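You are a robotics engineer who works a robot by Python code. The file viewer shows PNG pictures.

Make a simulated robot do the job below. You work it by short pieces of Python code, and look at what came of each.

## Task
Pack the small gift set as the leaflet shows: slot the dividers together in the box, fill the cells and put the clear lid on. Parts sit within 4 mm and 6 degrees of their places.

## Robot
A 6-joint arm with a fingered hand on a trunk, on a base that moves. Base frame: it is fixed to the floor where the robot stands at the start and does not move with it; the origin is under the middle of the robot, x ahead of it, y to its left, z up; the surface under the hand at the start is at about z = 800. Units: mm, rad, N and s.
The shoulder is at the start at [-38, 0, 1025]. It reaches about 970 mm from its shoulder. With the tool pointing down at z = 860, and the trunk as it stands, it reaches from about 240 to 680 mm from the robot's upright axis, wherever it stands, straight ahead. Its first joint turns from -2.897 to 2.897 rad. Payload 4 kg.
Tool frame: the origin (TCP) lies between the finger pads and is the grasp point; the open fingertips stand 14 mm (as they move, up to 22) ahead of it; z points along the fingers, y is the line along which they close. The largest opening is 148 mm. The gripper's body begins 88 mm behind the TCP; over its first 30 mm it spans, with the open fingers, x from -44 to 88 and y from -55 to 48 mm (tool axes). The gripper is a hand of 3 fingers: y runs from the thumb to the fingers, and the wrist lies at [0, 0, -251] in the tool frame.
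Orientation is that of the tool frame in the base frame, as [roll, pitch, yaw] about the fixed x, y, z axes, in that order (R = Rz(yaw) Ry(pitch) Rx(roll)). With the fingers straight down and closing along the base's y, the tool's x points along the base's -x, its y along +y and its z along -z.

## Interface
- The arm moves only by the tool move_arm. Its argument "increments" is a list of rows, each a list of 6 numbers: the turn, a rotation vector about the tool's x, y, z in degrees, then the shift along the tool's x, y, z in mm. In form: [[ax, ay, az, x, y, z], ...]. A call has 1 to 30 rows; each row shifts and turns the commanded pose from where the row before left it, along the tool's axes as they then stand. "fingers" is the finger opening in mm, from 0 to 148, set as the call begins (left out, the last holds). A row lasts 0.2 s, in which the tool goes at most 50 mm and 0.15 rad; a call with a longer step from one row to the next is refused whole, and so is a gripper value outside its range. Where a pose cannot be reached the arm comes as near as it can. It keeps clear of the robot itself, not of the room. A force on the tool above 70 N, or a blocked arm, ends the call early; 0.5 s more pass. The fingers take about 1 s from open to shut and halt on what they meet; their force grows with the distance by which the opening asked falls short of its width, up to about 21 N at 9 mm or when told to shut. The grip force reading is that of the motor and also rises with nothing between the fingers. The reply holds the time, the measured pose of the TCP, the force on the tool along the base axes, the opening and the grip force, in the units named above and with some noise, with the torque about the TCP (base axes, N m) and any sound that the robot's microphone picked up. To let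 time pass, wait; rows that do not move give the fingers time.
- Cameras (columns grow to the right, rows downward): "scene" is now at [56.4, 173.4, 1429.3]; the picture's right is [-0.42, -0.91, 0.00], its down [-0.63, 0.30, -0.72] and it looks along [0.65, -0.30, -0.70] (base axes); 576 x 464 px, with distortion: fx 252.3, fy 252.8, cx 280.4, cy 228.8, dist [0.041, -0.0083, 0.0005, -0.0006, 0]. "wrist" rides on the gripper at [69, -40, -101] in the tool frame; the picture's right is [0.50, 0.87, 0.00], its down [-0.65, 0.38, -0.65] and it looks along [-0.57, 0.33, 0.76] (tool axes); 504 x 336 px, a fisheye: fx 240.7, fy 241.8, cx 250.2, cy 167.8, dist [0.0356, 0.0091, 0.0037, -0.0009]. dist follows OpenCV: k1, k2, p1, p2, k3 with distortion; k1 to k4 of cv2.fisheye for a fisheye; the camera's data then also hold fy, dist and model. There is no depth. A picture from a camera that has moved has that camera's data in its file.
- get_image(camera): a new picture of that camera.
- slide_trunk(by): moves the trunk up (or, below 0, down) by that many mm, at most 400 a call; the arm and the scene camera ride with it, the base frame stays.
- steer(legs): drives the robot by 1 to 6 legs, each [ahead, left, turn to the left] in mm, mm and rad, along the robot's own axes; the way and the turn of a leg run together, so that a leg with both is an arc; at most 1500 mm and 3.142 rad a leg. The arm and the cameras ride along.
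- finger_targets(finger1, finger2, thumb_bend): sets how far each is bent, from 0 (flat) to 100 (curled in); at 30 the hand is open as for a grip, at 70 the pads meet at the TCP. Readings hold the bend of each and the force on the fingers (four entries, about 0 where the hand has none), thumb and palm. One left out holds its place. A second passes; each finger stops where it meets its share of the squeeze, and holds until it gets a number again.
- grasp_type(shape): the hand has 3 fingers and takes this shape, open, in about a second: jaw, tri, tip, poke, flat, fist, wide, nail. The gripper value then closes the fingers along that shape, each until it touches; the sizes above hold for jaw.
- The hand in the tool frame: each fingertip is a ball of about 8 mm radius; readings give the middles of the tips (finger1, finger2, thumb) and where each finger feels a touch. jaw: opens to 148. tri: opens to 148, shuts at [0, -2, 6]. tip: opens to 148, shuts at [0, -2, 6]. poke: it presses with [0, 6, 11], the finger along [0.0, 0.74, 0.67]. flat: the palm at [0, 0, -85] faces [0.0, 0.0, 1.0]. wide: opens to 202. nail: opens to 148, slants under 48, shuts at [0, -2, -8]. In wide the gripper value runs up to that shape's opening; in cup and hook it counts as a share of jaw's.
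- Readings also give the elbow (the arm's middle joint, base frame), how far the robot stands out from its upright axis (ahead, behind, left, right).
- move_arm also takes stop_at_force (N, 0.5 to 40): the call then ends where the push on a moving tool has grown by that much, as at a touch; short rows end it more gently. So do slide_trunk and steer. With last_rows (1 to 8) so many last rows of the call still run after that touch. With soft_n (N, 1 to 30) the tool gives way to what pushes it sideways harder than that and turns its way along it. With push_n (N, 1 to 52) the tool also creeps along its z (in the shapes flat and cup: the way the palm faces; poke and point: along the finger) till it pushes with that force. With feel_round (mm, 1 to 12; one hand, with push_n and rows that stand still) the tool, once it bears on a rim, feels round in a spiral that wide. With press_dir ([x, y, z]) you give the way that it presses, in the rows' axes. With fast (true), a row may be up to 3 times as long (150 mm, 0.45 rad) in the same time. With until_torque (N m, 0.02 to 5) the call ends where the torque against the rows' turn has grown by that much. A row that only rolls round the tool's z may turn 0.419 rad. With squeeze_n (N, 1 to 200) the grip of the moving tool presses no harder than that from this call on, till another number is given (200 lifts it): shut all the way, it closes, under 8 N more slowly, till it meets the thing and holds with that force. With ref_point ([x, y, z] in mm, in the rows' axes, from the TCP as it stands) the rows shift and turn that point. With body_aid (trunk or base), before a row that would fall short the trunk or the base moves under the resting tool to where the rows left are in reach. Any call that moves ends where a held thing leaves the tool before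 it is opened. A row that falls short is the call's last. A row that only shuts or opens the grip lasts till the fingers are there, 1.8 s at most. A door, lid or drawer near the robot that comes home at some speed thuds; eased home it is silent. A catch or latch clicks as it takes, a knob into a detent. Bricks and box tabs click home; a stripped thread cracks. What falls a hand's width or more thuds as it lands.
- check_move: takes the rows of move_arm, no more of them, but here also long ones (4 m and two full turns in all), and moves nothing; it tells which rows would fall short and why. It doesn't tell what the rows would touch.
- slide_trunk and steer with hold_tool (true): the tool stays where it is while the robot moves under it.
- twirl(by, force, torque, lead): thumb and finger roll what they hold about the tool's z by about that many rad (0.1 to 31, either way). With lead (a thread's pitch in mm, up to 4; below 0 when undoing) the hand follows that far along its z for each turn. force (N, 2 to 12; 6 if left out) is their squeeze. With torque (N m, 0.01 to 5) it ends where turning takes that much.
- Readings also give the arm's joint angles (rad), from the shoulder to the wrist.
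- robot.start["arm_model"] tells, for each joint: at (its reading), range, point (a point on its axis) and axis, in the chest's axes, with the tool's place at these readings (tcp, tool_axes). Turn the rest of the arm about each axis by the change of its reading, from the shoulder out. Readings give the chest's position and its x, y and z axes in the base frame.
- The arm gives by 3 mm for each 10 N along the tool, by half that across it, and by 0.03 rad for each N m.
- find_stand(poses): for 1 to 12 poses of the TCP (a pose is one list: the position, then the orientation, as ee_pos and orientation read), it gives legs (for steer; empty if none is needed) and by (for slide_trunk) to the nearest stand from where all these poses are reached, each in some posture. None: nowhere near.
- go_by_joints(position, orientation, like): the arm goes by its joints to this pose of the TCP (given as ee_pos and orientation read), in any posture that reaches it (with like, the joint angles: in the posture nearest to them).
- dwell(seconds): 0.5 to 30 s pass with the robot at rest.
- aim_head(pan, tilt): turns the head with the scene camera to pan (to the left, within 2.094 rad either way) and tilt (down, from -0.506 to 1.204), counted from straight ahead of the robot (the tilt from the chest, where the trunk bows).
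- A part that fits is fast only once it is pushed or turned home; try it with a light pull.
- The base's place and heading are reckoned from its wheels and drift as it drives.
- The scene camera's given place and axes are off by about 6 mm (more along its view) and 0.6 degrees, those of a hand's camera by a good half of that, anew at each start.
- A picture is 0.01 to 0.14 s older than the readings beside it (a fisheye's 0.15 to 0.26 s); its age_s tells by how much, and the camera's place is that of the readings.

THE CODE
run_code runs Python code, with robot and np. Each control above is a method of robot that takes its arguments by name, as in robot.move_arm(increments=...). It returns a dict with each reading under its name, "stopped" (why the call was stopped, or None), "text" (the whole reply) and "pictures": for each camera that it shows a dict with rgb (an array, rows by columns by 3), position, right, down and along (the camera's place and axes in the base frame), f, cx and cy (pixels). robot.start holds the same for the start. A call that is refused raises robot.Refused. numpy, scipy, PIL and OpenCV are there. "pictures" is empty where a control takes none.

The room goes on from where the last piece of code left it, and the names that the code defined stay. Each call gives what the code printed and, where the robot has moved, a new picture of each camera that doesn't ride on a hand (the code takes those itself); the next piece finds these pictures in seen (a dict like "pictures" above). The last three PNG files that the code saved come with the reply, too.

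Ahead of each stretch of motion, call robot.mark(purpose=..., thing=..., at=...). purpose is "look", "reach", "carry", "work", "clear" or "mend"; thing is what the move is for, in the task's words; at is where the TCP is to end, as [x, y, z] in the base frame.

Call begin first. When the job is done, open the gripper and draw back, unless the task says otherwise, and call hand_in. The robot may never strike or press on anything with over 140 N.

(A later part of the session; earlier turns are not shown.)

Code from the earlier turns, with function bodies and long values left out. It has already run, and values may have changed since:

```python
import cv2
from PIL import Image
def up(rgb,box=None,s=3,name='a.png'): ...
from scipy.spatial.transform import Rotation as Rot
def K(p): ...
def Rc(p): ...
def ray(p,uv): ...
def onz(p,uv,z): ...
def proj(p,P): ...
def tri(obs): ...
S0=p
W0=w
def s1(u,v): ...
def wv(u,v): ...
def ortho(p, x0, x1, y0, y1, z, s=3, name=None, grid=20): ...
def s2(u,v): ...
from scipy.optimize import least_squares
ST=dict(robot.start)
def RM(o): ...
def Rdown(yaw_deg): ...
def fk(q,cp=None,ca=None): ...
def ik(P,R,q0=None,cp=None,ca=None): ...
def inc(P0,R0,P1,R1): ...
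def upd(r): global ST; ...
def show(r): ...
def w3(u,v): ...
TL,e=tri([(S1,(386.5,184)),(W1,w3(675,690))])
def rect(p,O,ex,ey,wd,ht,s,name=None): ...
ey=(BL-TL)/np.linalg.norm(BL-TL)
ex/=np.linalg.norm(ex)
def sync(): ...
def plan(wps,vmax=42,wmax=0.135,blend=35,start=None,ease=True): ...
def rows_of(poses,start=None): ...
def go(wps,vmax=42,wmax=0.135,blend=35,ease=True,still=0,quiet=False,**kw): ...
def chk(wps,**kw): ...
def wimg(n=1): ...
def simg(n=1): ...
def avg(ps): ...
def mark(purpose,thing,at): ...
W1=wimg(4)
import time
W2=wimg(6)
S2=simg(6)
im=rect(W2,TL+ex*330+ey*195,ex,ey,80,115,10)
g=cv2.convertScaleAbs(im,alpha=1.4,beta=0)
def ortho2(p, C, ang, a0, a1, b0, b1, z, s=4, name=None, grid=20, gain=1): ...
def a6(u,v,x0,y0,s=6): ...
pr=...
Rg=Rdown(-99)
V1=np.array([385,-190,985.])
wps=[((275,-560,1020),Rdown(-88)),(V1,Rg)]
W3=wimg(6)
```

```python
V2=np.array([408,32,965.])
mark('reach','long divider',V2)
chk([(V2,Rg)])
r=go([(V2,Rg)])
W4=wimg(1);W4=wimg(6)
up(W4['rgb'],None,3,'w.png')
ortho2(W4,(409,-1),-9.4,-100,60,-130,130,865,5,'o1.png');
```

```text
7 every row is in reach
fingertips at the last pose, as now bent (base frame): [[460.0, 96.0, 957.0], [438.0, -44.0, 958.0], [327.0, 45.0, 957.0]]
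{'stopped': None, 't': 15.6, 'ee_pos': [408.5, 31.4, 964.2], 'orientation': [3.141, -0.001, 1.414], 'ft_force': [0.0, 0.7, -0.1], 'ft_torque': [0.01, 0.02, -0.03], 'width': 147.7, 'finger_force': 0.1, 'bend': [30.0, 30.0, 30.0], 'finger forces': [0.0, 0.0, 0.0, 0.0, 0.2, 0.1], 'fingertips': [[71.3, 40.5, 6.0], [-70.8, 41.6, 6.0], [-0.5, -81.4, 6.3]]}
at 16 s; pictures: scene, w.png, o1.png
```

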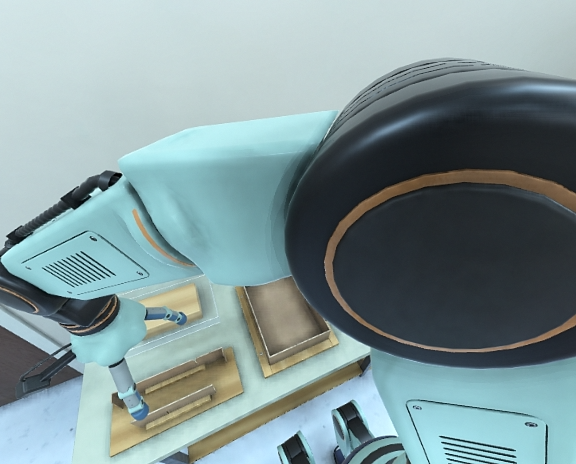

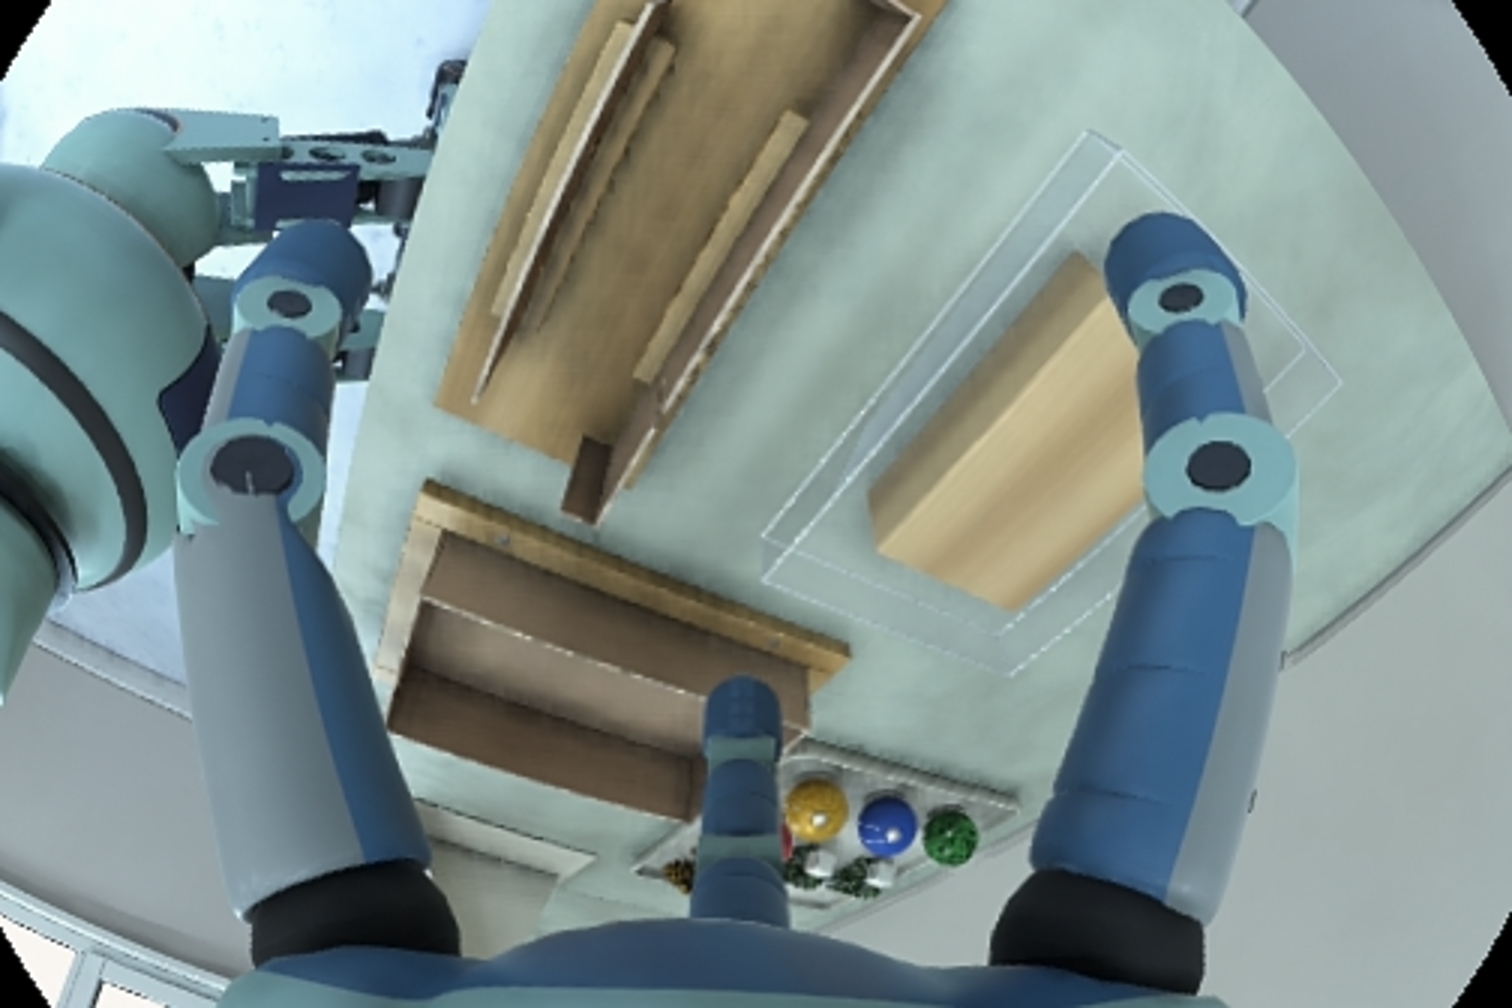

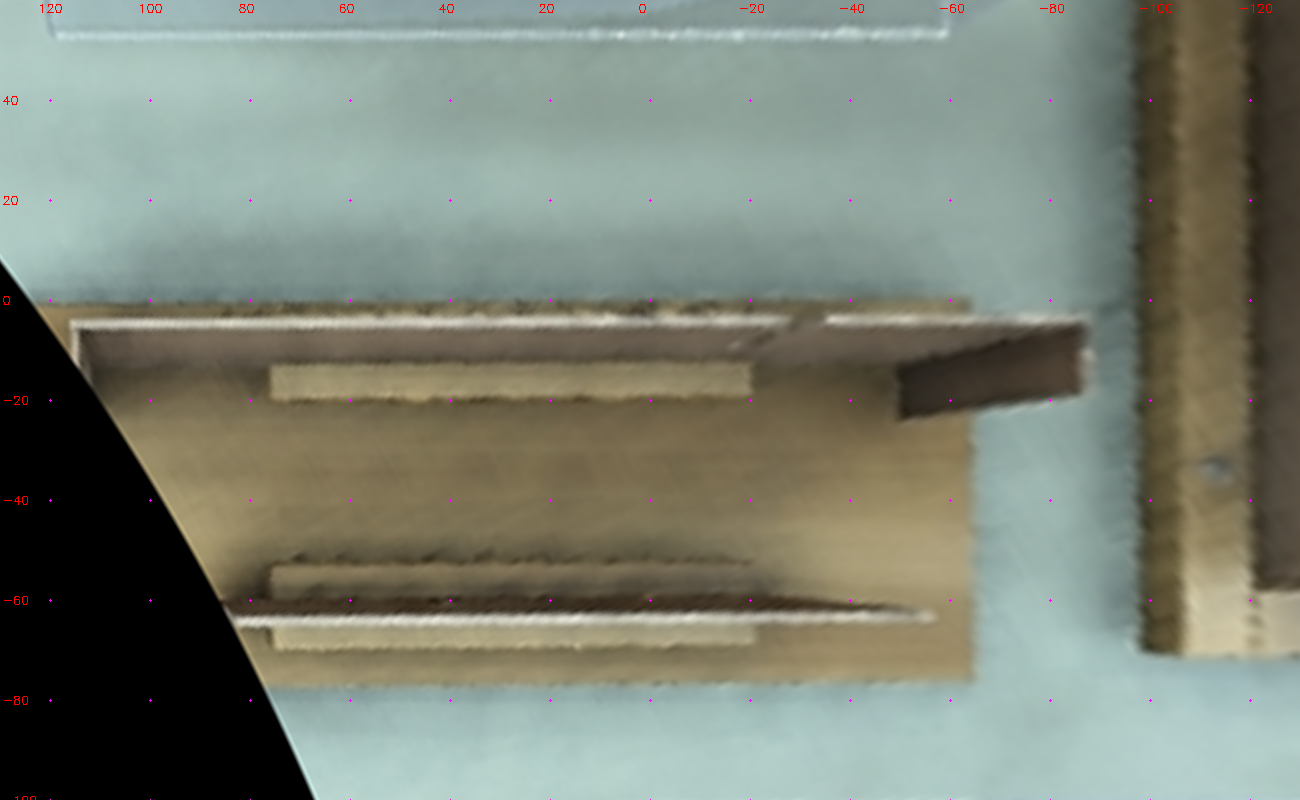

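```python
A=lambda u,v:a6(u,v,95,255);B=lambda u,v:a6(u,v,225,190)
VIEWS={'S0':(S0,'s',0),'W0':(W0,'w',0),'S2':(S2,'s',1),'W1':(W1,'w',1),'W3':(W3,'w',1),'W4':(W4,'w',1)}
OBS={
'S0':{k:s1(*v) for k,v in dict(longL=(226,681),longR=(599,596),shortL=(312,768),shortR=(583,701),lidNL=(190,582),lidNR=(558,499),lidFL=(155,397),lidFR=(478,338),bNL=(793,645),bNR=(1031,587),bFR=(838,340),bFL=(634,383),rackNR=(677,768),gold=(742,284),red=(834,268),blue=(703,230),green=(666,179),jNR=(1056,655),jFL=(586,412),sc1=(734,650),blkFR=(441,384),blkNR=(478,479)).items()},
'W0':{k:wv(*v) for k,v in dict(bNL=(762,297),bNR=(604,167),bFR=(441,382),bFL=(585,464),jNL=(789,270),jNR=(601,113),gold=(415,436),red=(345,397),blue=(386,476),green=(362,508)).items()},
'S2':dict(longL=A(104,833),longR=A(762,555),shortL=A(215,1005),shortR=A(703,777),lidNL=A(111,604),lidNR=A(741,371),lidFL=A(133,246),lidFR=A(668,80),lidNLb=A(148,636),lidNRb=A(749,405),lidFLb=A(162,281),lidFRb=A(680,114),blkFR=A(594,169),blkNR=A(629,337),bNL=B(273,1000),bNR=B(632,841),bFR=B(397,432),bFL=B(102,529),rackNR=A(891,821),jNL=B(240,1124),jNR=B(684,915),jFL=B(58,565),sc1=B(218,983),sc2=B(100,641),gold=B(292,336),red=B(421,297),blue=B(247,249),green=B(207,173),flFR=B(394,496)),
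'W1':{k:w3(*v) for k,v in dict(bFL=(1071,628),gold=(887,621),red=(819,590),blue=(838,662),green=(794,696)).items()},
'W3':{k:w3(*v) for k,v in dict(bNL=(579,127),bFL=(1077,413),bFR=(868,622),bNR=(450,454),jNL=(581,31),jFL=(1101,349),jNR=(431,412),sc1=(685,108),sc2=(1017,310),lidNR=(1068,131),lidNRb=(1043,108),lidFR=(1301,353),lidFRb=(1271,319),blkNR=(1199,102),blkFR=(1322,240),gold=(1011,622),red=(928,688),flFR=(862,546)).items()},
'W4':{k:w3(*v) for k,v in dict(bNL=(422,597),bNR=(389,731),bFL=(809,728),jNL=(424,491),jFL=(851,657),sc1=(503,540),sc2=(774,644),lidNR=(763,581),lidNRb=(763,537),lidFR=(1012,675),lidFRb=(998,636),lidNL=(1121,150),lidNLb=(1088,131),lidFL=(1342,381),lidFLb=(1304,351),blkNR=(879,553),blkFR=(1011,610),longL=(918,15),longR=(595,525),shortR=(475,403),rackNR=(437,403),gold=(816,810),blue=(887,824),green=(951,837)).items()}}
def corr(p,x,odo=None):
    R=Rc(p);q=dict(p);pos=np.array(p['position'])+R@x[:3];R=R@Rot.from_rotvec(x[3:6]).as_matrix()
    if odo is not None:
        Z=Rot.from_euler('z',odo[2]).as_matrix();pos=Z@pos+np.array([odo[0],odo[1],odo[3]]);R=Z@R
    q['position']=pos;q['right'],q['down'],q['along']=R.T;return q
LEVEL=[['bNL','bNR','bFR','bFL'],['lidNL','lidNR','lidFL','lidFR'],['lidNLb','lidNRb','lidFLb','lidFRb'],['jNL','jNR','jFL'],['longL','longR','shortL','shortR'],['sc1','sc2'],['blkNR','blkFR']]
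def BA(verbose=True):
    global XW,XS,PT,ODO
    names=sorted({k for o in OBS.values() for k in o if sum(k in o2 for o2 in OBS.values())>1})
    X0=np.array([tri([(VIEWS[v][0],o[k]) for v,o in OBS.items() if k in o])[0] for k in names]);ix={k:i for i,k in enumerate(names)}
    def f(x,rep=False):
        P=x[16:].reshape(-1,3);res=[x[:3]/2.5,x[3:6]/0.005,x[6:9]/5,x[9:12]/0.009,x[12:14]/8,[x[14]/0.01,x[15]/1]]
        for v,o in OBS.items():
            p,c,st=VIEWS[v];q=corr(p,x[:6] if c=='w' else x[6:12],x[12:16] if st==0 else None)
            ks=[k for k in o if k in ix];e=proj(q,P[[ix[k] for k in ks]])-np.array([o[k] for k in ks])
            if rep: print(v,'rms',np.sqrt((e**2).mean()).round(2),{k:e[i].round(1).tolist() for i,k in enumerate(ks) if np.abs(e[i]).max()>.7})
            res.append(e.ravel()/0.4)
        for L in LEVEL:
            z=P[[ix[k] for k in L if k in ix],2];res.append((z-z.mean())/0.3)
        return np.concatenate(res)
    s=least_squares(f,np.r_[np.zeros(16),X0.ravel()],loss='soft_l1',x_scale=np.r_[[1,1,1,.003,.003,.003]*2,1,1,.003,1,np.ones(X0.size)])
    x=s.x;XW=x[:6];XS=x[6:12];ODO=x[12:16];PT={k:x[16:].reshape(-1,3)[i] for k,i in ix.items()}
    if verbose:
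        f(x,True);sd=np.sqrt(np.diag(np.linalg.inv(s.jac.T@s.jac)))
        print('wrist',XW[:3],np.degrees(XW[3:]).round(2).tolist(),'sd',sd[:3],np.degrees(sd[3:6]).round(2).tolist());print('scene',XS[:3],np.degrees(XS[3:]).round(2).tolist(),'odo',ODO.round(3).tolist())
        for k in names: print(k,PT[k])
BA()
```

```text
S0 rms 0.29 {}
W0 rms 0.39 {'bNR': [-0.5, 1.2]}
S2 rms 0.27 {'lidNL': [0.7, 0.7], 'lidFRb': [-1.0, 0.4]}
W1 rms 0.22 {}
W3 rms 0.26 {'blkFR': [-1.1, -0.2]}
W4 rms 0.36 {'bNR': [-1.5, -0.6]}
wrist [-2.1  1.3  1. ] [-0.19, 0.22, -0.15] sd [1.1 1.8 2. ] [0.11, 0.11, 0.07]
scene [-3.1  1.4 -1.2] [-0.43, -0.25, -0.31] odo [-3.937, 0.378, 0.006, 0.412]
bFL [ 535.3 -208.7  852.9]
bFR [ 512.4 -353.6  853. ]
bNL [ 322.5 -177.   853. ]
bNR [ 300.7 -322.4  853. ]
blkFR [596.2 -95.  841.9]
blkNR [511.3 -82.1 841.9]
blue [ 680.2 -364.5  827.1]
flFR [ 518.5 -358.1  791.6]
gold [ 610.8 -352.9  827.4]
green [ 749.9 -376.3  825.7]
jFL [ 558.  -192.   809.4]
jNL [ 306.6 -153.1  809.4]
jNR [ 278.  -338.5  809.5]
lidFL [661.7  82.9 843.3]
lidFLb [658.6  81.4 817.7]
lidFR [ 627.3 -138.9  843.3]
lidFRb [ 624.5 -137.1  817.7]
lidNL [505.3 106.3 843.3]
lidNLb [504.3 106.  817.7]
lidNR [ 471.4 -116.3  843.3]
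lidNRb [ 470.3 -113.8  817.6]
longL [423.5 111.4 859.4]
longR [391.2 -95.2 859.3]
rackNR [ 307.8 -101.5  805.2]
red [ 599.  -427.1  826.9]
sc1 [ 351.6 -167.9  812.7]
sc2 [ 508.2 -192.1  812.7]
shortL [358.4  88.4 859.4]
shortR [336.8 -53.8 859.4]
at 16 s; pictures: none, as the robot has not moved
```

```python
from scipy.ndimage import map_coordinates, gaussian_filter
def gray(p): return p['rgb'].astype(float)@[.4,.35,.25]
def red(p): return p['rgb'][...,0].astype(float)
OPENMASK=np.zeros((336,504),np.uint8)
for poly in ([(225,300),(250,235),(320,210),(380,250),(378,300),(342,345),(335,520),(370,600),(440,860),(470,940),(700,905),(695,700),(740,665),(790,700),(800,905),(980,940),(1020,850),(1110,600),(1135,470),(1128,340),(1095,270),(1115,215),(1170,200),(1245,250),(1305,440),(1300,620),(1230,940),(1300,1008),(210,1008),(215,900),(165,540),(170,450)],):
    cv2.fillPoly(OPENMASK,[(np.array(poly)/3).astype(np.int32)],1)
def measure(q,Aa,Bb,kind='ridge',w=2.5,step=2.0,mask=None,t0=.04,t1=.96,minc=4,img=None):
    G=red(q) if img is None else img
    t=np.linspace(t0,t1,200);uv=proj(q,Aa+t[:,None]*(Bb-Aa));s=np.r_[0,np.cumsum(np.linalg.norm(np.diff(uv,axis=0),axis=1))]
    tt=np.interp(np.arange(0,s[-1],step),s,t);uv=proj(q,Aa+tt[:,None]*(Bb-Aa));d=proj(q,Aa+(tt[:,None]+1e-3)*(Bb-Aa))-uv;d/=np.linalg.norm(d,axis=1,keepdims=True);nn=np.c_[-d[:,1],d[:,0]]
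    H,W=G.shape;out=[];o=np.arange(-w-2,w+2.01,.1)
    for c,dd,n1 in zip(uv,d,nn):
        if not(4<c[0]<W-5 and 4<c[1]<H-5): continue
        if mask is not None and mask[int(round(c[1])),int(round(c[0]))]: continue
        pts=c+o[:,None,None]*n1+np.linspace(-1.5,1.5,5)[None,:,None]*dd
        pr=map_coordinates(G,[pts[...,1],pts[...,0]],order=3,prefilter=True,mode='nearest').mean(1) if False else cv2.remap(G.astype(np.float32),pts[...,0].astype(np.float32),pts[...,1].astype(np.float32),cv2.INTER_CUBIC).mean(1)
        if kind=='ridge': k=14;sc=pr[k:-k]-(pr[:-2*k]+pr[2*k:])/2
        elif kind=='dark': k=14;sc=-(pr[k:-k]-(pr[:-2*k]+pr[2*k:])/2)
        else:
            k=7;sc=(pr[2*k:]-pr[:-2*k]);sc=np.abs(sc) if kind=='step' else sc*(1 if kind=='up' else -1)
        oo=o[k:-k];m=np.abs(oo)<=w;sc=np.convolve(sc,np.ones(5)/5,'same');i=np.argmax(np.where(m,sc,-1e9))
        if sc[i]>minc and abs(oo[i])<w-.15: out.append(c+oo[i]*n1)
    return np.array(out).reshape(-1,2)
def camrays(p,uv): return ray(p,uv)@Rc(p)
def lineres(q,cr,Aa,Bb):
    n=np.cross(Aa-q['position'],Bb-q['position']);n/=np.linalg.norm(n);return (cr@(Rc(q).T@n))*245
def rectc(cx,cy,yaw,L,W,z):
    t=np.radians(yaw);ea=np.array([np.cos(t),np.sin(t),0]);eb=np.array([-np.sin(t),np.cos(t),0]);c=np.array([cx,cy,z])
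    return {'NL':c-ea*L/2+eb*W/2,'NR':c-ea*L/2-eb*W/2,'FR':c+ea*L/2-eb*W/2,'FL':c+ea*L/2+eb*W/2}
M=dict(bx=417.7,by=-265.4,byaw=-8.5,bL=214.5,bW=147,bz=853, lx=566.4,ly=-16.5,lyaw=-8.7,lL=158,lW=224.5,lz=843.3,lzb=817.7, gx=407.3,gy=8.1,gyaw=-8.9,gL=209,gz=859.4,sx=347.6,sy=17.3,syaw=-8.7,sL=143.8)
def model(m):
    P={}
    for k,v in rectc(m['bx'],m['by'],m['byaw'],m['bL'],m['bW'],m['bz']).items(): P['b'+k]=v
    for k,v in rectc(m['lx'],m['ly'],m['lyaw'],m['lL'],m['lW'],m['lz']).items(): P['lid'+k]=v;P['lid'+k+'b']=np.r_[v[:2],m['lzb']]
    r_=rectc(m['gx'],m['gy'],m['gyaw'],0,m['gL'],m['gz']);P['longL']=r_['NL'];P['longR']=r_['NR']
    r_=rectc(m['sx'],m['sy'],m['syaw'],0,m['sL'],m['gz']);P['shortL']=r_['NL'];P['shortR']=r_['NR']
    return P
BOXL=[('bNL','bFL'),('bFL','bFR'),('bFR','bNR'),('bNR','bNL')]
LIDL=[('lidNL','lidFL'),('lidFL','lidFR'),('lidFR','lidNR'),('lidNR','lidNL')];LIDB=[(a+'b',b+'b') for a,b in LIDL]
DIVL=[('longL','longR'),('shortL','shortR')]
LINES={'S0':BOXL+LIDL[1::2]+LIDB[1::2]+DIVL,'W0':BOXL,'S2':BOXL+LIDL+LIDB[:2]+LIDB[3:]+DIVL,'W3':BOXL+LIDL[1::2]+LIDB[1::2],'W4':BOXL[:1]+LIDL+LIDB[:3]+DIVL}
MASK={v:OPENMASK for v in ('W0','W1','W3','W4')}
def cv_(v,x=None):
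    p,c,st=VIEWS[v];x=np.r_[XW,XS,ODO] if x is None else x
    return corr(p,x[:6] if c=='w' else x[6:12],x[12:16] if st==0 else None)
def overlay(q,segs=(),pts=(),box=None,s=3,name='w.png',gain=1,col=(255,0,0)):
    im=Image.fromarray(cv2.convertScaleAbs(q['rgb'],alpha=gain));box=box or (0,0,im.width,im.height);im=im.crop(box);im=np.array(im.resize((int(im.width*s),int(im.height*s)),Image.BICUBIC))
    f=lambda uv:(np.array(uv)-box[:2]+.5)*s-.5
    for a,b in segs:
        uv=f(proj(q,np.array(a)+np.linspace(0,1,max(3,int(np.linalg.norm(np.array(b)-a)/3)))[:,None]*(np.array(b)-a)))
        for u_ in uv:
            if np.abs(u_).max()<1e4: cv2.circle(im,(int(round(u_[0])),int(round(u_[1]))),1,col,-1)
    for u_ in pts: u_=f(u_);cv2.circle(im,(int(round(u_[0])),int(round(u_[1]))),1,(0,0,255),-1)
    Image.fromarray(im).save(name)
def LBA(iters=2,verbose=True):
    global XW,XS,ODO,M,PT,MEAS
    mk=list(M);P=model(M)
    free=[k for k in sorted({k for o in OBS.values() for k in o if sum(k in o2 for o2 in OBS.values())>1}) if k not in P and k!='flFR']
    for k in free:
        if k not in PT: PT[k]=tri([(cv_(v),o[k]) for v,o in OBS.items() if k in o])[0]
    for it in range(iters):
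        P=model(M);MEAS={}
        for v,L in LINES.items():
            q=cv_(v)
            for a,b in L:
                uv=measure(q,P[a],P[b],mask=MASK.get(v),w=2.2 if it==0 else 1.5)
                if len(uv)>4: MEAS[v,a,b]=(uv,camrays(q,uv))
        def f(x,rep=False):
            m=dict(zip(mk,x[16:16+len(mk)]));P=model(m);P.update(zip(free,x[16+len(mk):].reshape(-1,3)))
            res=[x[:3]/2.5,x[3:6]/0.005,x[6:9]/5,x[9:12]/0.009,x[12:14]/8,[x[14]/0.01,x[15]/1]]
            Q={v:cv_(v,x) for v in VIEWS}
            for v,o in OBS.items():
                ks=[k for k in o if k in P];e=proj(Q[v],[P[k] for k in ks])-np.array([o[k] for k in ks]);res.append(e.ravel()/0.5)
                if rep: print(v,'rms',np.sqrt((e**2).mean()).round(2),{k:e[i].round(1).tolist() for i,k in enumerate(ks) if np.abs(e[i]).max()>1})
            for (v,a,b),(uv,cr) in MEAS.items():
                e=lineres(Q[v],cr,P[a],P[b]);res.append(e/0.2/np.sqrt(max(1,len(e)/4)))
                if rep and (abs(np.median(e))>.2 or e.std()>.4): print('   ',v,a,b,len(e),np.median(e).round(2),e.std().round(2))
            return np.concatenate(res)
        x0=np.r_[XW,XS,ODO,[M[k] for k in mk],np.array([PT[k] for k in free]).ravel()]
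        s=least_squares(f,x0,loss='soft_l1',f_scale=.7,x_scale=np.r_[[1,1,1,.003,.003,.003]*2,1,1,.003,1,np.ones(len(x0)-16)],max_nfev=25)
        x=s.x;XW=x[:6];XS=x[6:12];ODO=x[12:16];M=dict(zip(mk,x[16:16+len(mk)]));PT.update(zip(free,x[16+len(mk):].reshape(-1,3)));PT.update(model(M))
    if verbose:
        f(x,True);sd=np.sqrt(np.diag(np.linalg.inv(s.jac.T@s.jac)))
        print('wrist',XW[:3],np.degrees(XW[3:]).round(2).tolist(),'sd',sd[:3],np.degrees(sd[3:6]).round(2).tolist());print('scene',XS[:3],np.degrees(XS[3:]).round(2).tolist(),'odo',ODO.round(3).tolist())
        print({k:(round(float(M[k]),2),round(float(sd[16+i]),1)) for i,k in enumerate(mk)});print({k:PT[k].round(1).tolist() for k in free})
t_=time.time();LBA();print(time.time()-t_)
overlay(cv_('W4'),[(PT[a],PT[b]) for a,b in BOXL+LIDL+LIDB+DIVL],box=(110,0,460,280),s=4)
```

```text
S0 rms 0.43 {'bNR': [1.2, -0.3], 'bFL': [-0.1, -1.2]}
W0 rms 0.76 {'bNL': [1.5, 1.5], 'bNR': [-1.0, 1.0], 'bFR': [-1.8, 0.1]}
S2 rms 0.34 {'bFR': [0.1, -1.0]}
W1 rms 0.36 {}
W3 rms 0.79 {'bNL': [-1.4, -0.7], 'bFR': [-0.2, 1.7], 'bNR': [-1.8, 0.7], 'lidNR': [-0.2, -1.1], 'lidNRb': [-1.3, 0.9], 'lidFRb': [-1.5, 1.4], 'blkFR': [-1.1, -0.1]}
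W4 rms 0.56 {'bNR': [-2.5, -0.3], 'lidFR': [-1.2, 0.3]}
    S0 bFL bFR 17 -0.09 0.42
    S0 longL longR 36 -0.36 0.12
    W0 bFL bFR 32 -0.29 0.28
    W3 bFL bFR 44 0.2 0.21
wrist [-0.3  1.6  0.8] [-0.39, 0.09, -0.25] sd [0.7 2.  2.1] [0.07, 0.07, 0.05]
scene [-1.5  2.3 -0.6] [-0.25, -0.35, -0.36] odo [-3.743, -0.08, 0.006, -1.484]
{'bx': (418.3, 0.5), 'by': (-265.85, 0.4), 'byaw': (-8.67, 0.1), 'bL': (215.94, 0.3), 'bW': (148.78, 0.2), 'bz': (856.3, 2.9), 'lx': (566.77, 0.6), 'ly': (-17.13, 0.6), 'lyaw': (-8.78, 0.1), 'lL': (157.44, 0.3), 'lW': (224.8, 0.4), 'lz': (844.59, 2.9), 'lzb': (816.05, 2.9), 'gx': (408.96, 0.6), 'gy': (7.05, 0.8), 'gyaw': (-8.76, 0.1), 'gL': (210.2, 1.1), 'gz': (859.56, 2.9), 'sx': (348.12, 0.6), 'sy': (15.82, 0.9), 'syaw': (-8.76, 0.1), 'sL': (143.45, 1.0)}
{'blkFR': [597.0, -95.7, 842.5], 'blkNR': [512.2, -82.8, 842.7], 'blue': [680.1, -364.3, 829.2], 'gold': [611.0, -352.6, 829.5], 'green': [749.9, -375.9, 828.1], 'jFL': [559.0, -192.7, 810.4], 'jNL': [307.8, -154.0, 810.2], 'jNR': [279.0, -338.7, 811.1], 'rackNR': [308.7, -103.0, 805.2], 'red': [599.1, -426.6, 828.9], 'sc1': [352.7, -168.7, 813.8], 'sc2': [509.0, -192.6, 814.1]}
14.724923849105835
at 16 s; pictures: w.png
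```

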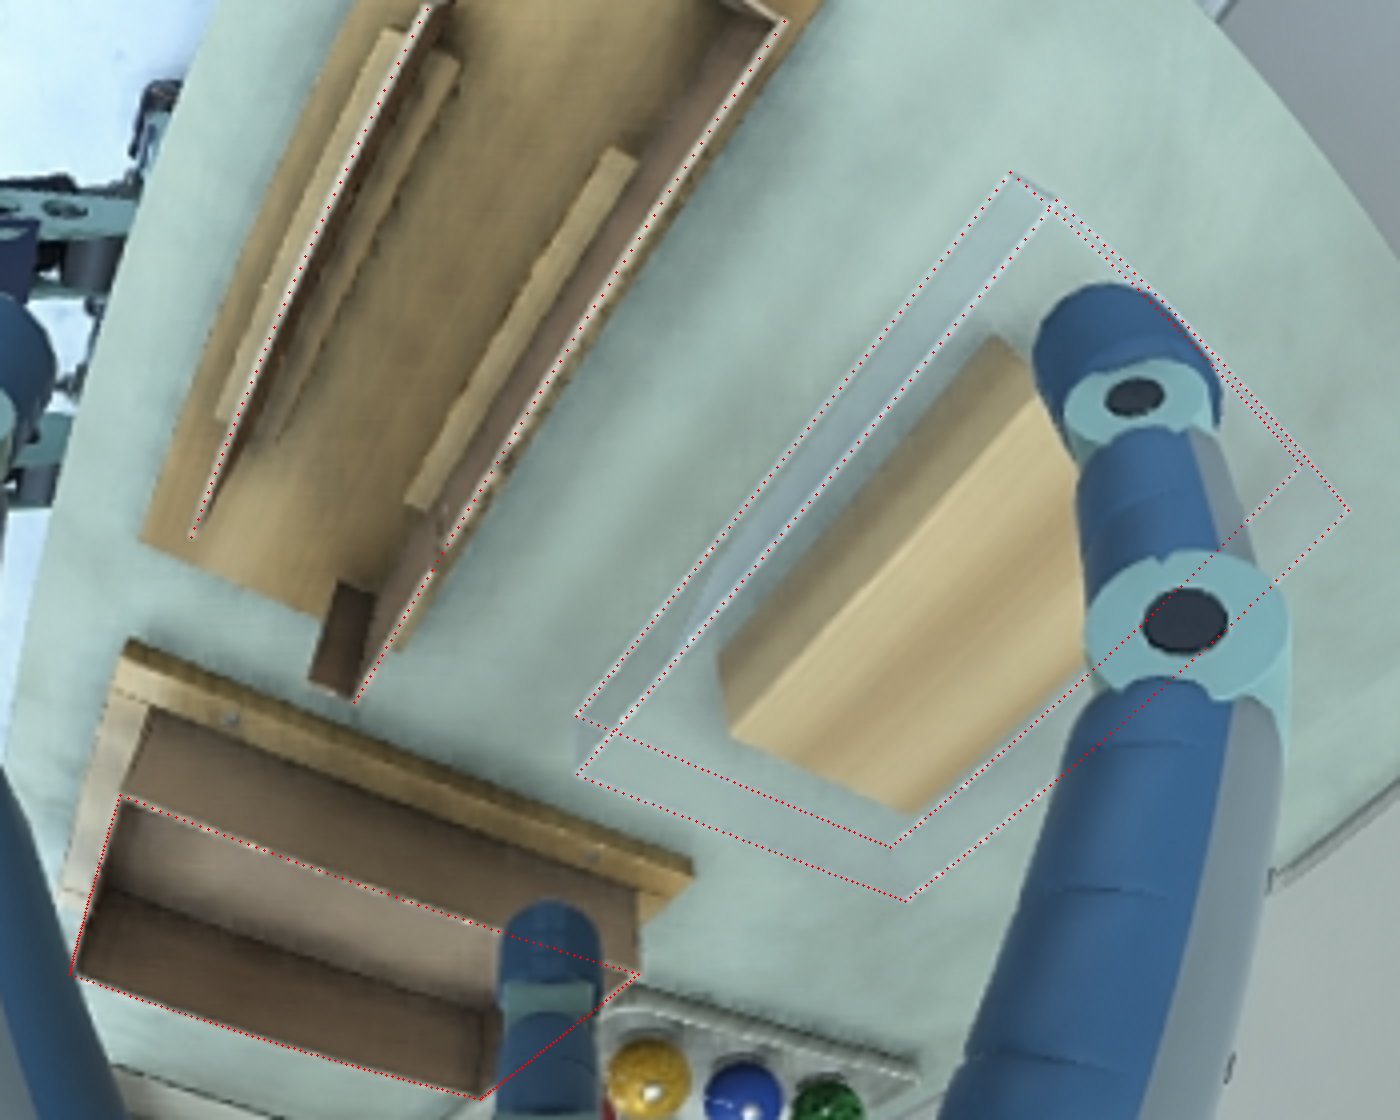

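```python
def cw(p): return corr(p,XW)
def cs(p): return corr(p,XS)
def pose(n=1):
    return np.array(ST['ee_pos'],float),RM(ST['orientation'])
Rg=Rdown(M['gyaw']-90)
G=np.array([M['gx'],M['gy'],845.])+3*Rg[:,1]
mark('reach','long divider',G)
r=go([(G+[0,0,42],Rg)],vmax=25,fingers=42)
r=go([(G,Rg)],vmax=20)
W5=wimg(1);W5=wimg(4)
overlay(cw(W5),[(PT[a],PT[b]) for a,b in DIVL],s=3)
```

```text
{'stopped': None, 't': 17.1, 'ee_pos': [412.0, 5.7, 885.8], 'orientation': [3.141, -0.003, 1.416], 'ft_force': [0.9, -0.1, -0.2], 'ft_torque': [0.01, -0.01, -0.01], 'width': 66.5, 'finger_force': 0.1, 'bend': [55.0, 55.0, 49.0], 'finger forces': [0.1, 0.0, 0.0, 0.0, 0.1, 0.0], 'fingertips': [[31.1, 17.6, 6.0], [-30.9, 17.8, 6.0], [0.1, -46.8, 6.4]]}
{'stopped': None, 't': 18.6, 'ee_pos': [412.1, 7.5, 843.8], 'orientation': [3.141, -0.003, 1.416], 'ft_force': [0.6, 0.1, -0.7], 'ft_torque': [0.03, -0.05, -0.01], 'width': 43.0, 'finger_force': 0.0, 'bend': [59.0, 59.0, 58.0], 'finger forces': [0.0, 0.0, 0.0, 0.0, 0.0, 0.1], 'fingertips': [[24.8, 15.0, 5.3], [-24.6, 13.8, 4.8], [-0.4, -29.1, 6.2]]}
at 19 s; pictures: scene, w.png
```

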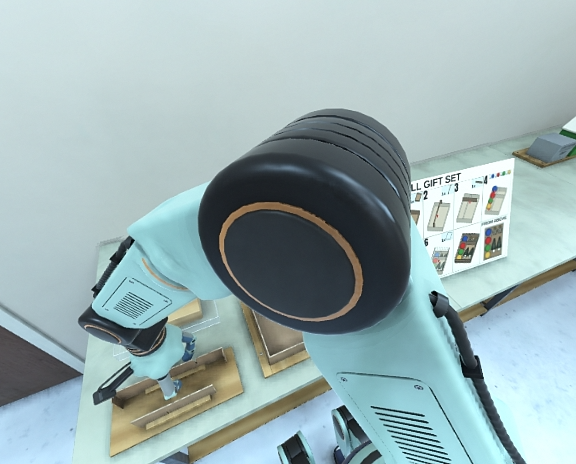

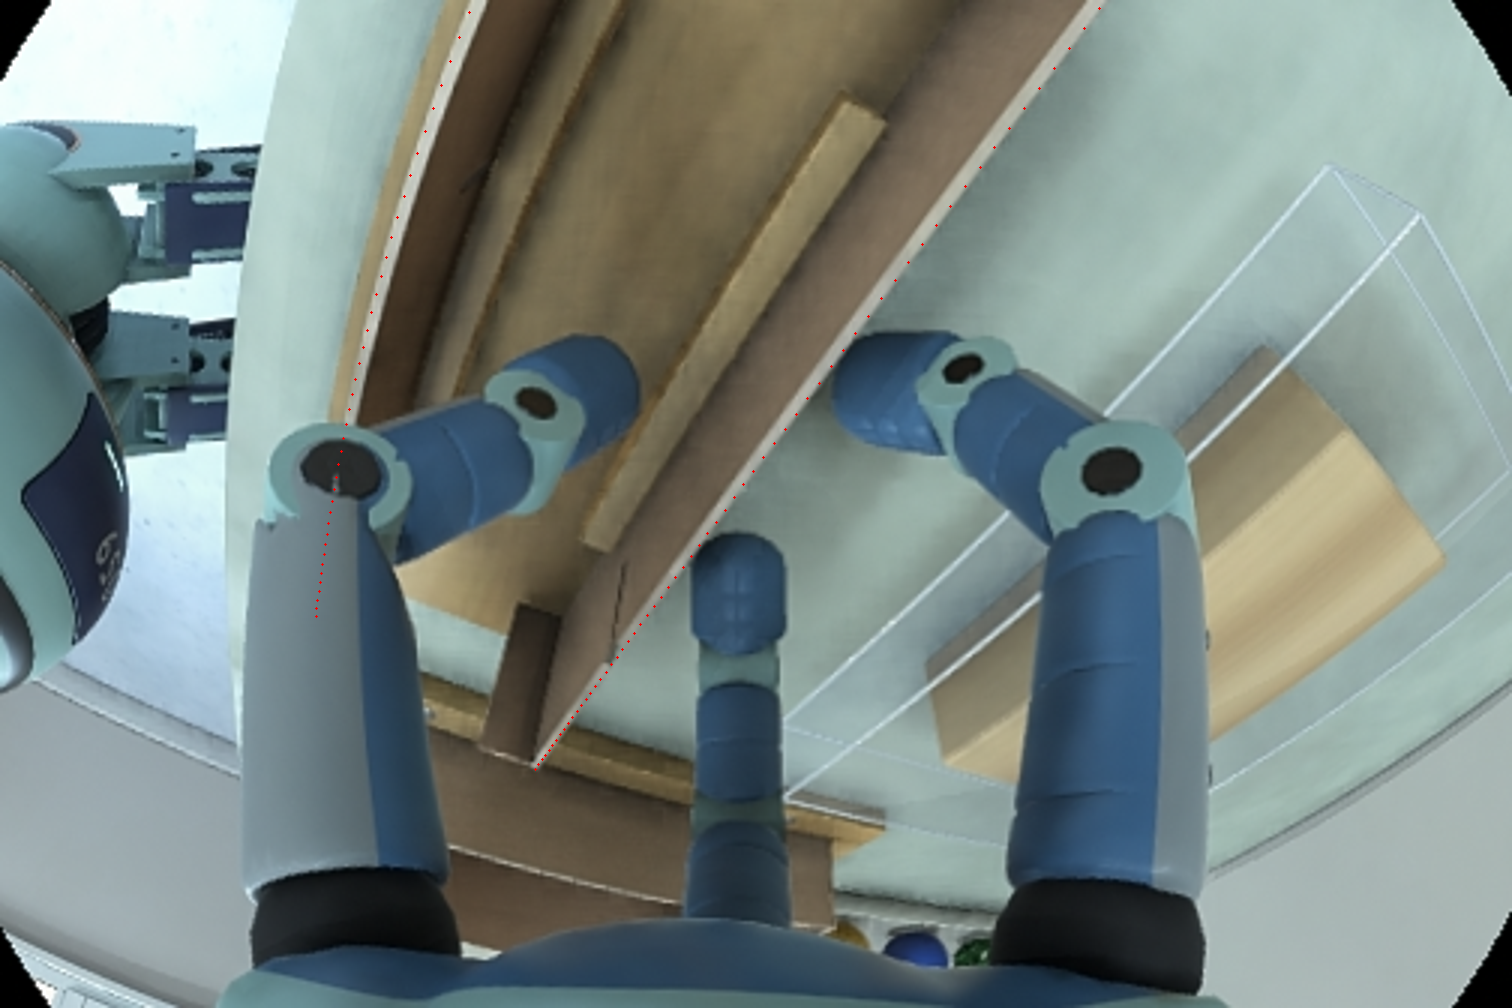

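```python
m5=np.zeros((336,504),np.uint8)
for poly in ([(230,1008),(235,480),(270,420),(380,410),(560,325),(640,340),(650,420),(545,520),(420,580),(470,940),(680,905),(685,560),(740,525),(795,560),(800,905),(985,940),(1035,560),(940,465),(825,430),(830,335),(1010,325),(1200,430),(1225,940),(1300,1008)],):
    cv2.fillPoly(m5,[(np.array(poly)/3).astype(np.int32)],1)
VIEWS['W5']=(W5,'w',1);MASK['W5']=m5;LINES['W5']=DIVL+[('lidNR','lidNL'),('lidNRb','lidNLb'),('lidNL','lidFL'),('lidNLb','lidFLb'),('lidFR','lidNR'),('bNL','bFL')]
OBS['W5']={k:w3(*v) for k,v in dict(longR=(537,767),lidNL=(1421,214),lidNLb=(1331,166),lidNR=(786,799),lidNRb=(783,721),blkNR=(944,764),sc1=(430,714),jFL=(885,826)).items()}
LBA()
mark('reach','long divider',G)
r=go([],still=1,fingers=0)
W6=wimg(1);W6=wimg(4)
overlay(cw(W6),[(PT[a],PT[b]) for a,b in DIVL],s=3)
```

```text
S0 rms 0.46 {'bNR': [1.2, -0.3], 'bFL': [-0.2, -1.2]}
W0 rms 0.74 {'bNL': [1.5, 1.5], 'bNR': [-1.0, 1.0], 'bFR': [-1.7, 0.0], 'bFL': [-0.1, 1.1]}
S2 rms 0.38 {'bFR': [-0.1, -1.1], 'bFL': [-1.1, -0.2]}
W1 rms 0.35 {}
W3 rms 1.04 {'bNL': [-1.4, -0.6], 'bFR': [-0.3, 1.9], 'bNR': [-1.7, 0.6], 'lidNR': [-1.1, 0.0], 'lidNRb': [-2.1, 2.0], 'lidFR': [-1.2, 1.3], 'lidFRb': [-2.2, 2.2], 'blkFR': [-1.5, -0.0]}
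W4 rms 0.65 {'bNR': [-2.6, -0.5], 'lidFR': [-1.2, 0.4], 'lidFLb': [0.4, -1.1], 'blkNR': [-1.4, -0.8], 'longL': [0.2, 1.0]}
W5 rms 1.51 {'longR': [-1.3, -0.4], 'lidNL': [2.5, -3.1], 'lidNLb': [1.6, -3.4], 'lidNR': [-1.2, -0.2], 'sc1': [-1.1, -0.1], 'jFL': [1.1, 0.2]}
    S0 bFL bFR 17 -0.04 0.44
    S0 longL longR 36 -0.23 0.16
    W0 bFL bFR 32 -0.24 0.24
    S2 bFL bFR 25 -0.2 0.25
    W4 bNL bFL 48 0.26 0.17
    W4 lidNL lidFL 30 -0.2 0.08
    W4 lidNR lidNL 87 0.28 0.13
    W4 longL longR 93 0.24 0.24
    W5 longL longR 126 -0.14 0.47
    W5 lidNR lidNL 95 -0.37 0.07
    W5 lidFR lidNR 33 -0.3 0.2
wrist [-0.   2.1  1. ] [-0.17, 0.01, -0.39] sd [0.5 2.1 2.3] [0.05, 0.05, 0.03]
scene [-0.9  2.3  0.1] [-0.33, -0.36, -0.34] odo [-3.952, 0.271, 0.006, -1.179]
{'bx': (418.06, 0.4), 'by': (-266.01, 0.4), 'byaw': (-8.56, 0.1), 'bL': (216.29, 0.2), 'bW': (148.99, 0.2), 'bz': (855.0, 3.1), 'lx': (567.46, 0.5), 'ly': (-17.43, 0.5), 'lyaw': (-8.72, 0.0), 'lL': (158.22, 0.2), 'lW': (226.26, 0.3), 'lz': (842.14, 3.1), 'lzb': (813.25, 3.1), 'gx': (408.97, 0.5), 'gy': (6.87, 0.7), 'gyaw': (-8.94, 0.1), 'gL': (210.29, 1.1), 'gz': (858.46, 3.1), 'sx': (347.8, 0.5), 'sy': (15.6, 0.8), 'syaw': (-8.73, 0.1), 'sL': (143.75, 1.0)}
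{'blkFR': [597.0, -95.5, 840.9], 'blkNR': [511.6, -82.6, 841.1], 'blue': [680.3, -364.4, 827.3], 'gold': [611.3, -352.8, 827.4], 'green': [750.4, -376.1, 825.6], 'jFL': [558.8, -192.6, 808.5], 'jNL': [307.1, -154.0, 809.0], 'jNR': [278.5, -339.2, 810.0], 'rackNR': [308.2, -103.2, 804.4], 'red': [599.4, -426.9, 827.0], 'sc1': [352.5, -168.7, 812.9], 'sc2': [509.0, -192.5, 812.6]}
{'stopped': None, 't': 20.7, 'ee_pos': [412.2, 7.5, 844.0], 'orientation': [3.141, -0.003, 1.416], 'ft_force': [1.0, 0.3, -0.2], 'ft_torque': [-0.01, 0.01, 0.02], 'width': 4.6, 'finger_force': 20.7, 'bend': [70.0, 70.0, 69.0], 'finger forces': [2.8, 1.3, 0.1, 0.0, 3.3, 0.1], 'fingertips': [[6.0, 4.7, 5.8], [-8.6, 5.2, 4.1], [0.3, -10.1, 5.7]]}
at 21 s; pictures: scene, w.png
```

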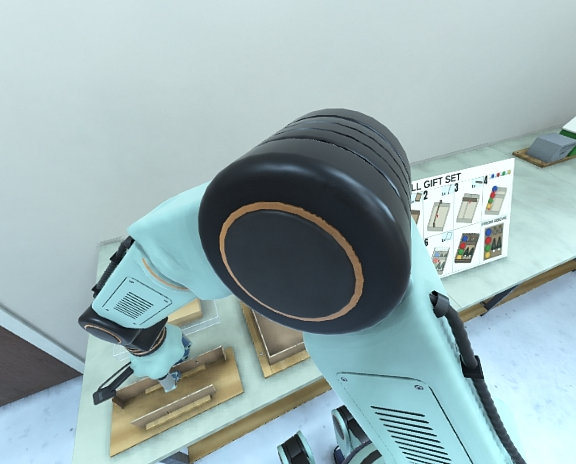

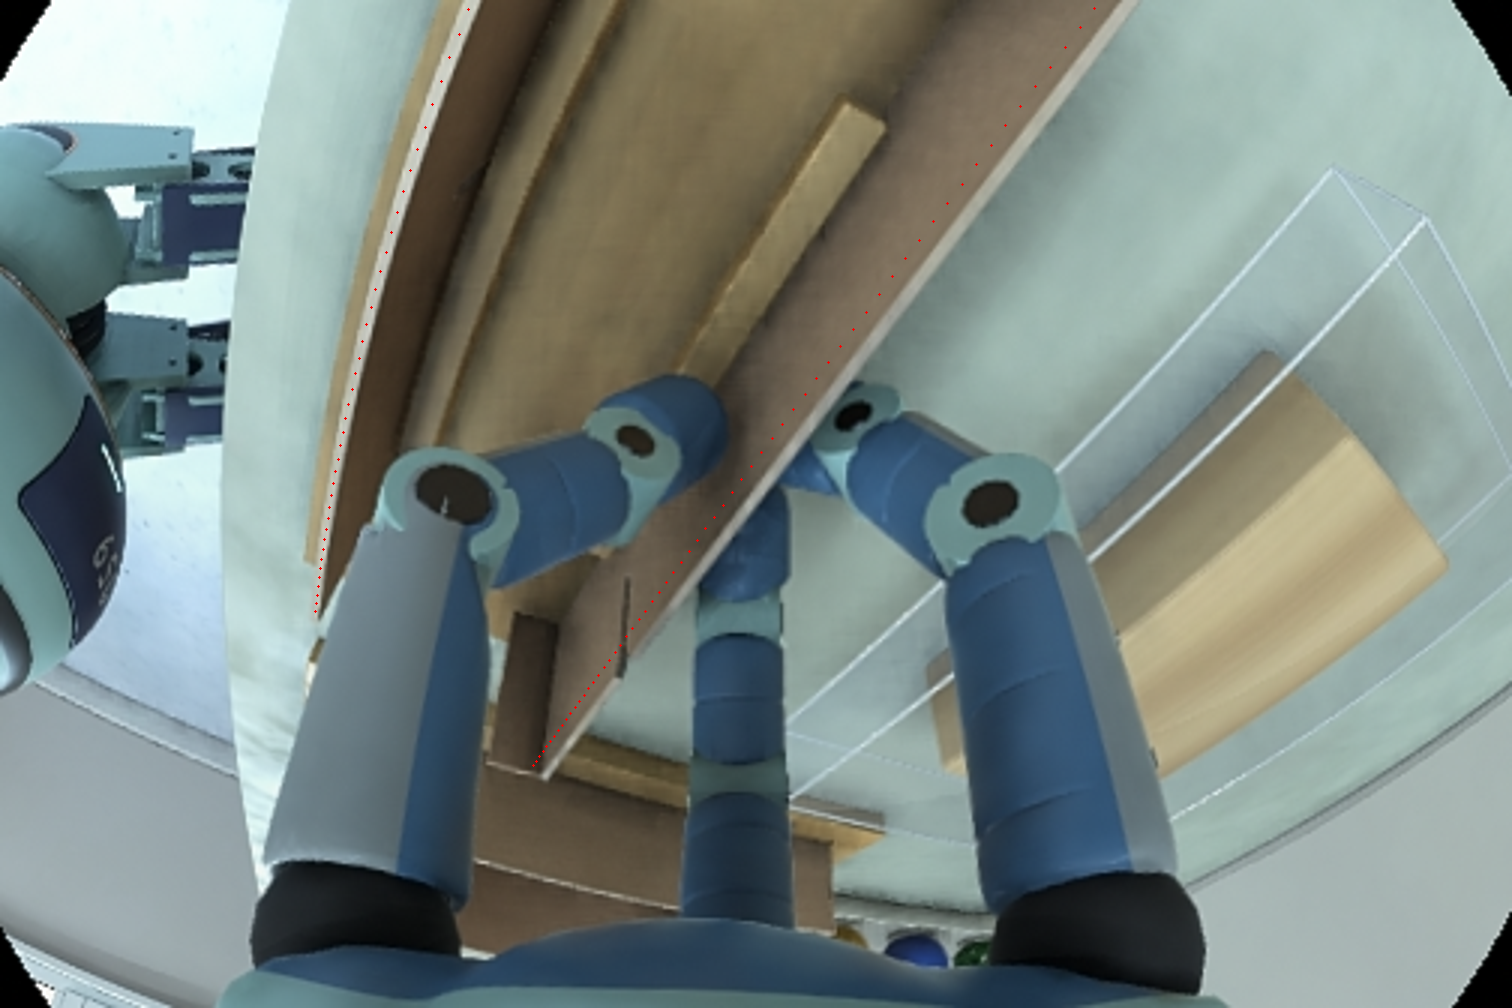

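```python
def dloc(P):
    t=np.radians(M['gyaw']);d=np.array(P)-[M['gx'],M['gy'],0];return np.array([d[0]*np.cos(t)+d[1]*np.sin(t),-d[0]*np.sin(t)+d[1]*np.cos(t),d[2]])
for k,(a,b) in {'flap top':((562,512),(479,750)),'flap bot':((583,435),(519,604)),'plate bot':((611,445),(559,614)),'top':((595,525),(537,767))}.items():
    X,e=tri([(cv_('W4'),w3(*a)),(cv_('W5'),w3(*b))]);print(k,dloc(X),e)
overlay(cv_('W5'),[(PT[a],PT[b]) for a,b in LIDL+LIDB+BOXL],box=(240,30,504,336),s=4,name='w2.png')
mark('carry','long divider',G+[0,0,45])
r=go([(G+[0,0,45],Rg)],vmax=18)
W7=wimg(1);W7=wimg(4)
up(W7['rgb'],None,3,'w.png')
```

```text
flap top [ -14.7 -103.9  859.7] [array([-0.1, -0.1]), array([0.2, 0.1])]
flap bot [ -15.5 -102.2  811.4] [array([0.2, 0.1]), array([-0.3, -0.1])]
plate bot [  -2.5 -102.9  808.9] [array([-0.1, -0. ]), array([0.2, 0. ])]
top [   0.2 -103.8  859.2] [array([0.5, 0.1]), array([-0.8, -0.2])]
{'stopped': None, 't': 21.9, 'ee_pos': [412.3, 7.6, 887.8], 'orientation': [3.141, -0.003, 1.416], 'ft_force': [0.3, -0.6, 0.3], 'ft_torque': [-0.02, 0.0, 0.0], 'width': 4.6, 'finger_force': 20.5, 'bend': [71.0, 71.0, 69.0], 'finger forces': [0.1, 0.0, 0.0, 0.0, 18.8, 0.0], 'fingertips': [[5.2, 4.4, 4.9], [-5.1, 3.7, 3.0], [-0.3, -7.8, 5.2]]}
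at 22 s; pictures: scene, w2.png, w.png
```

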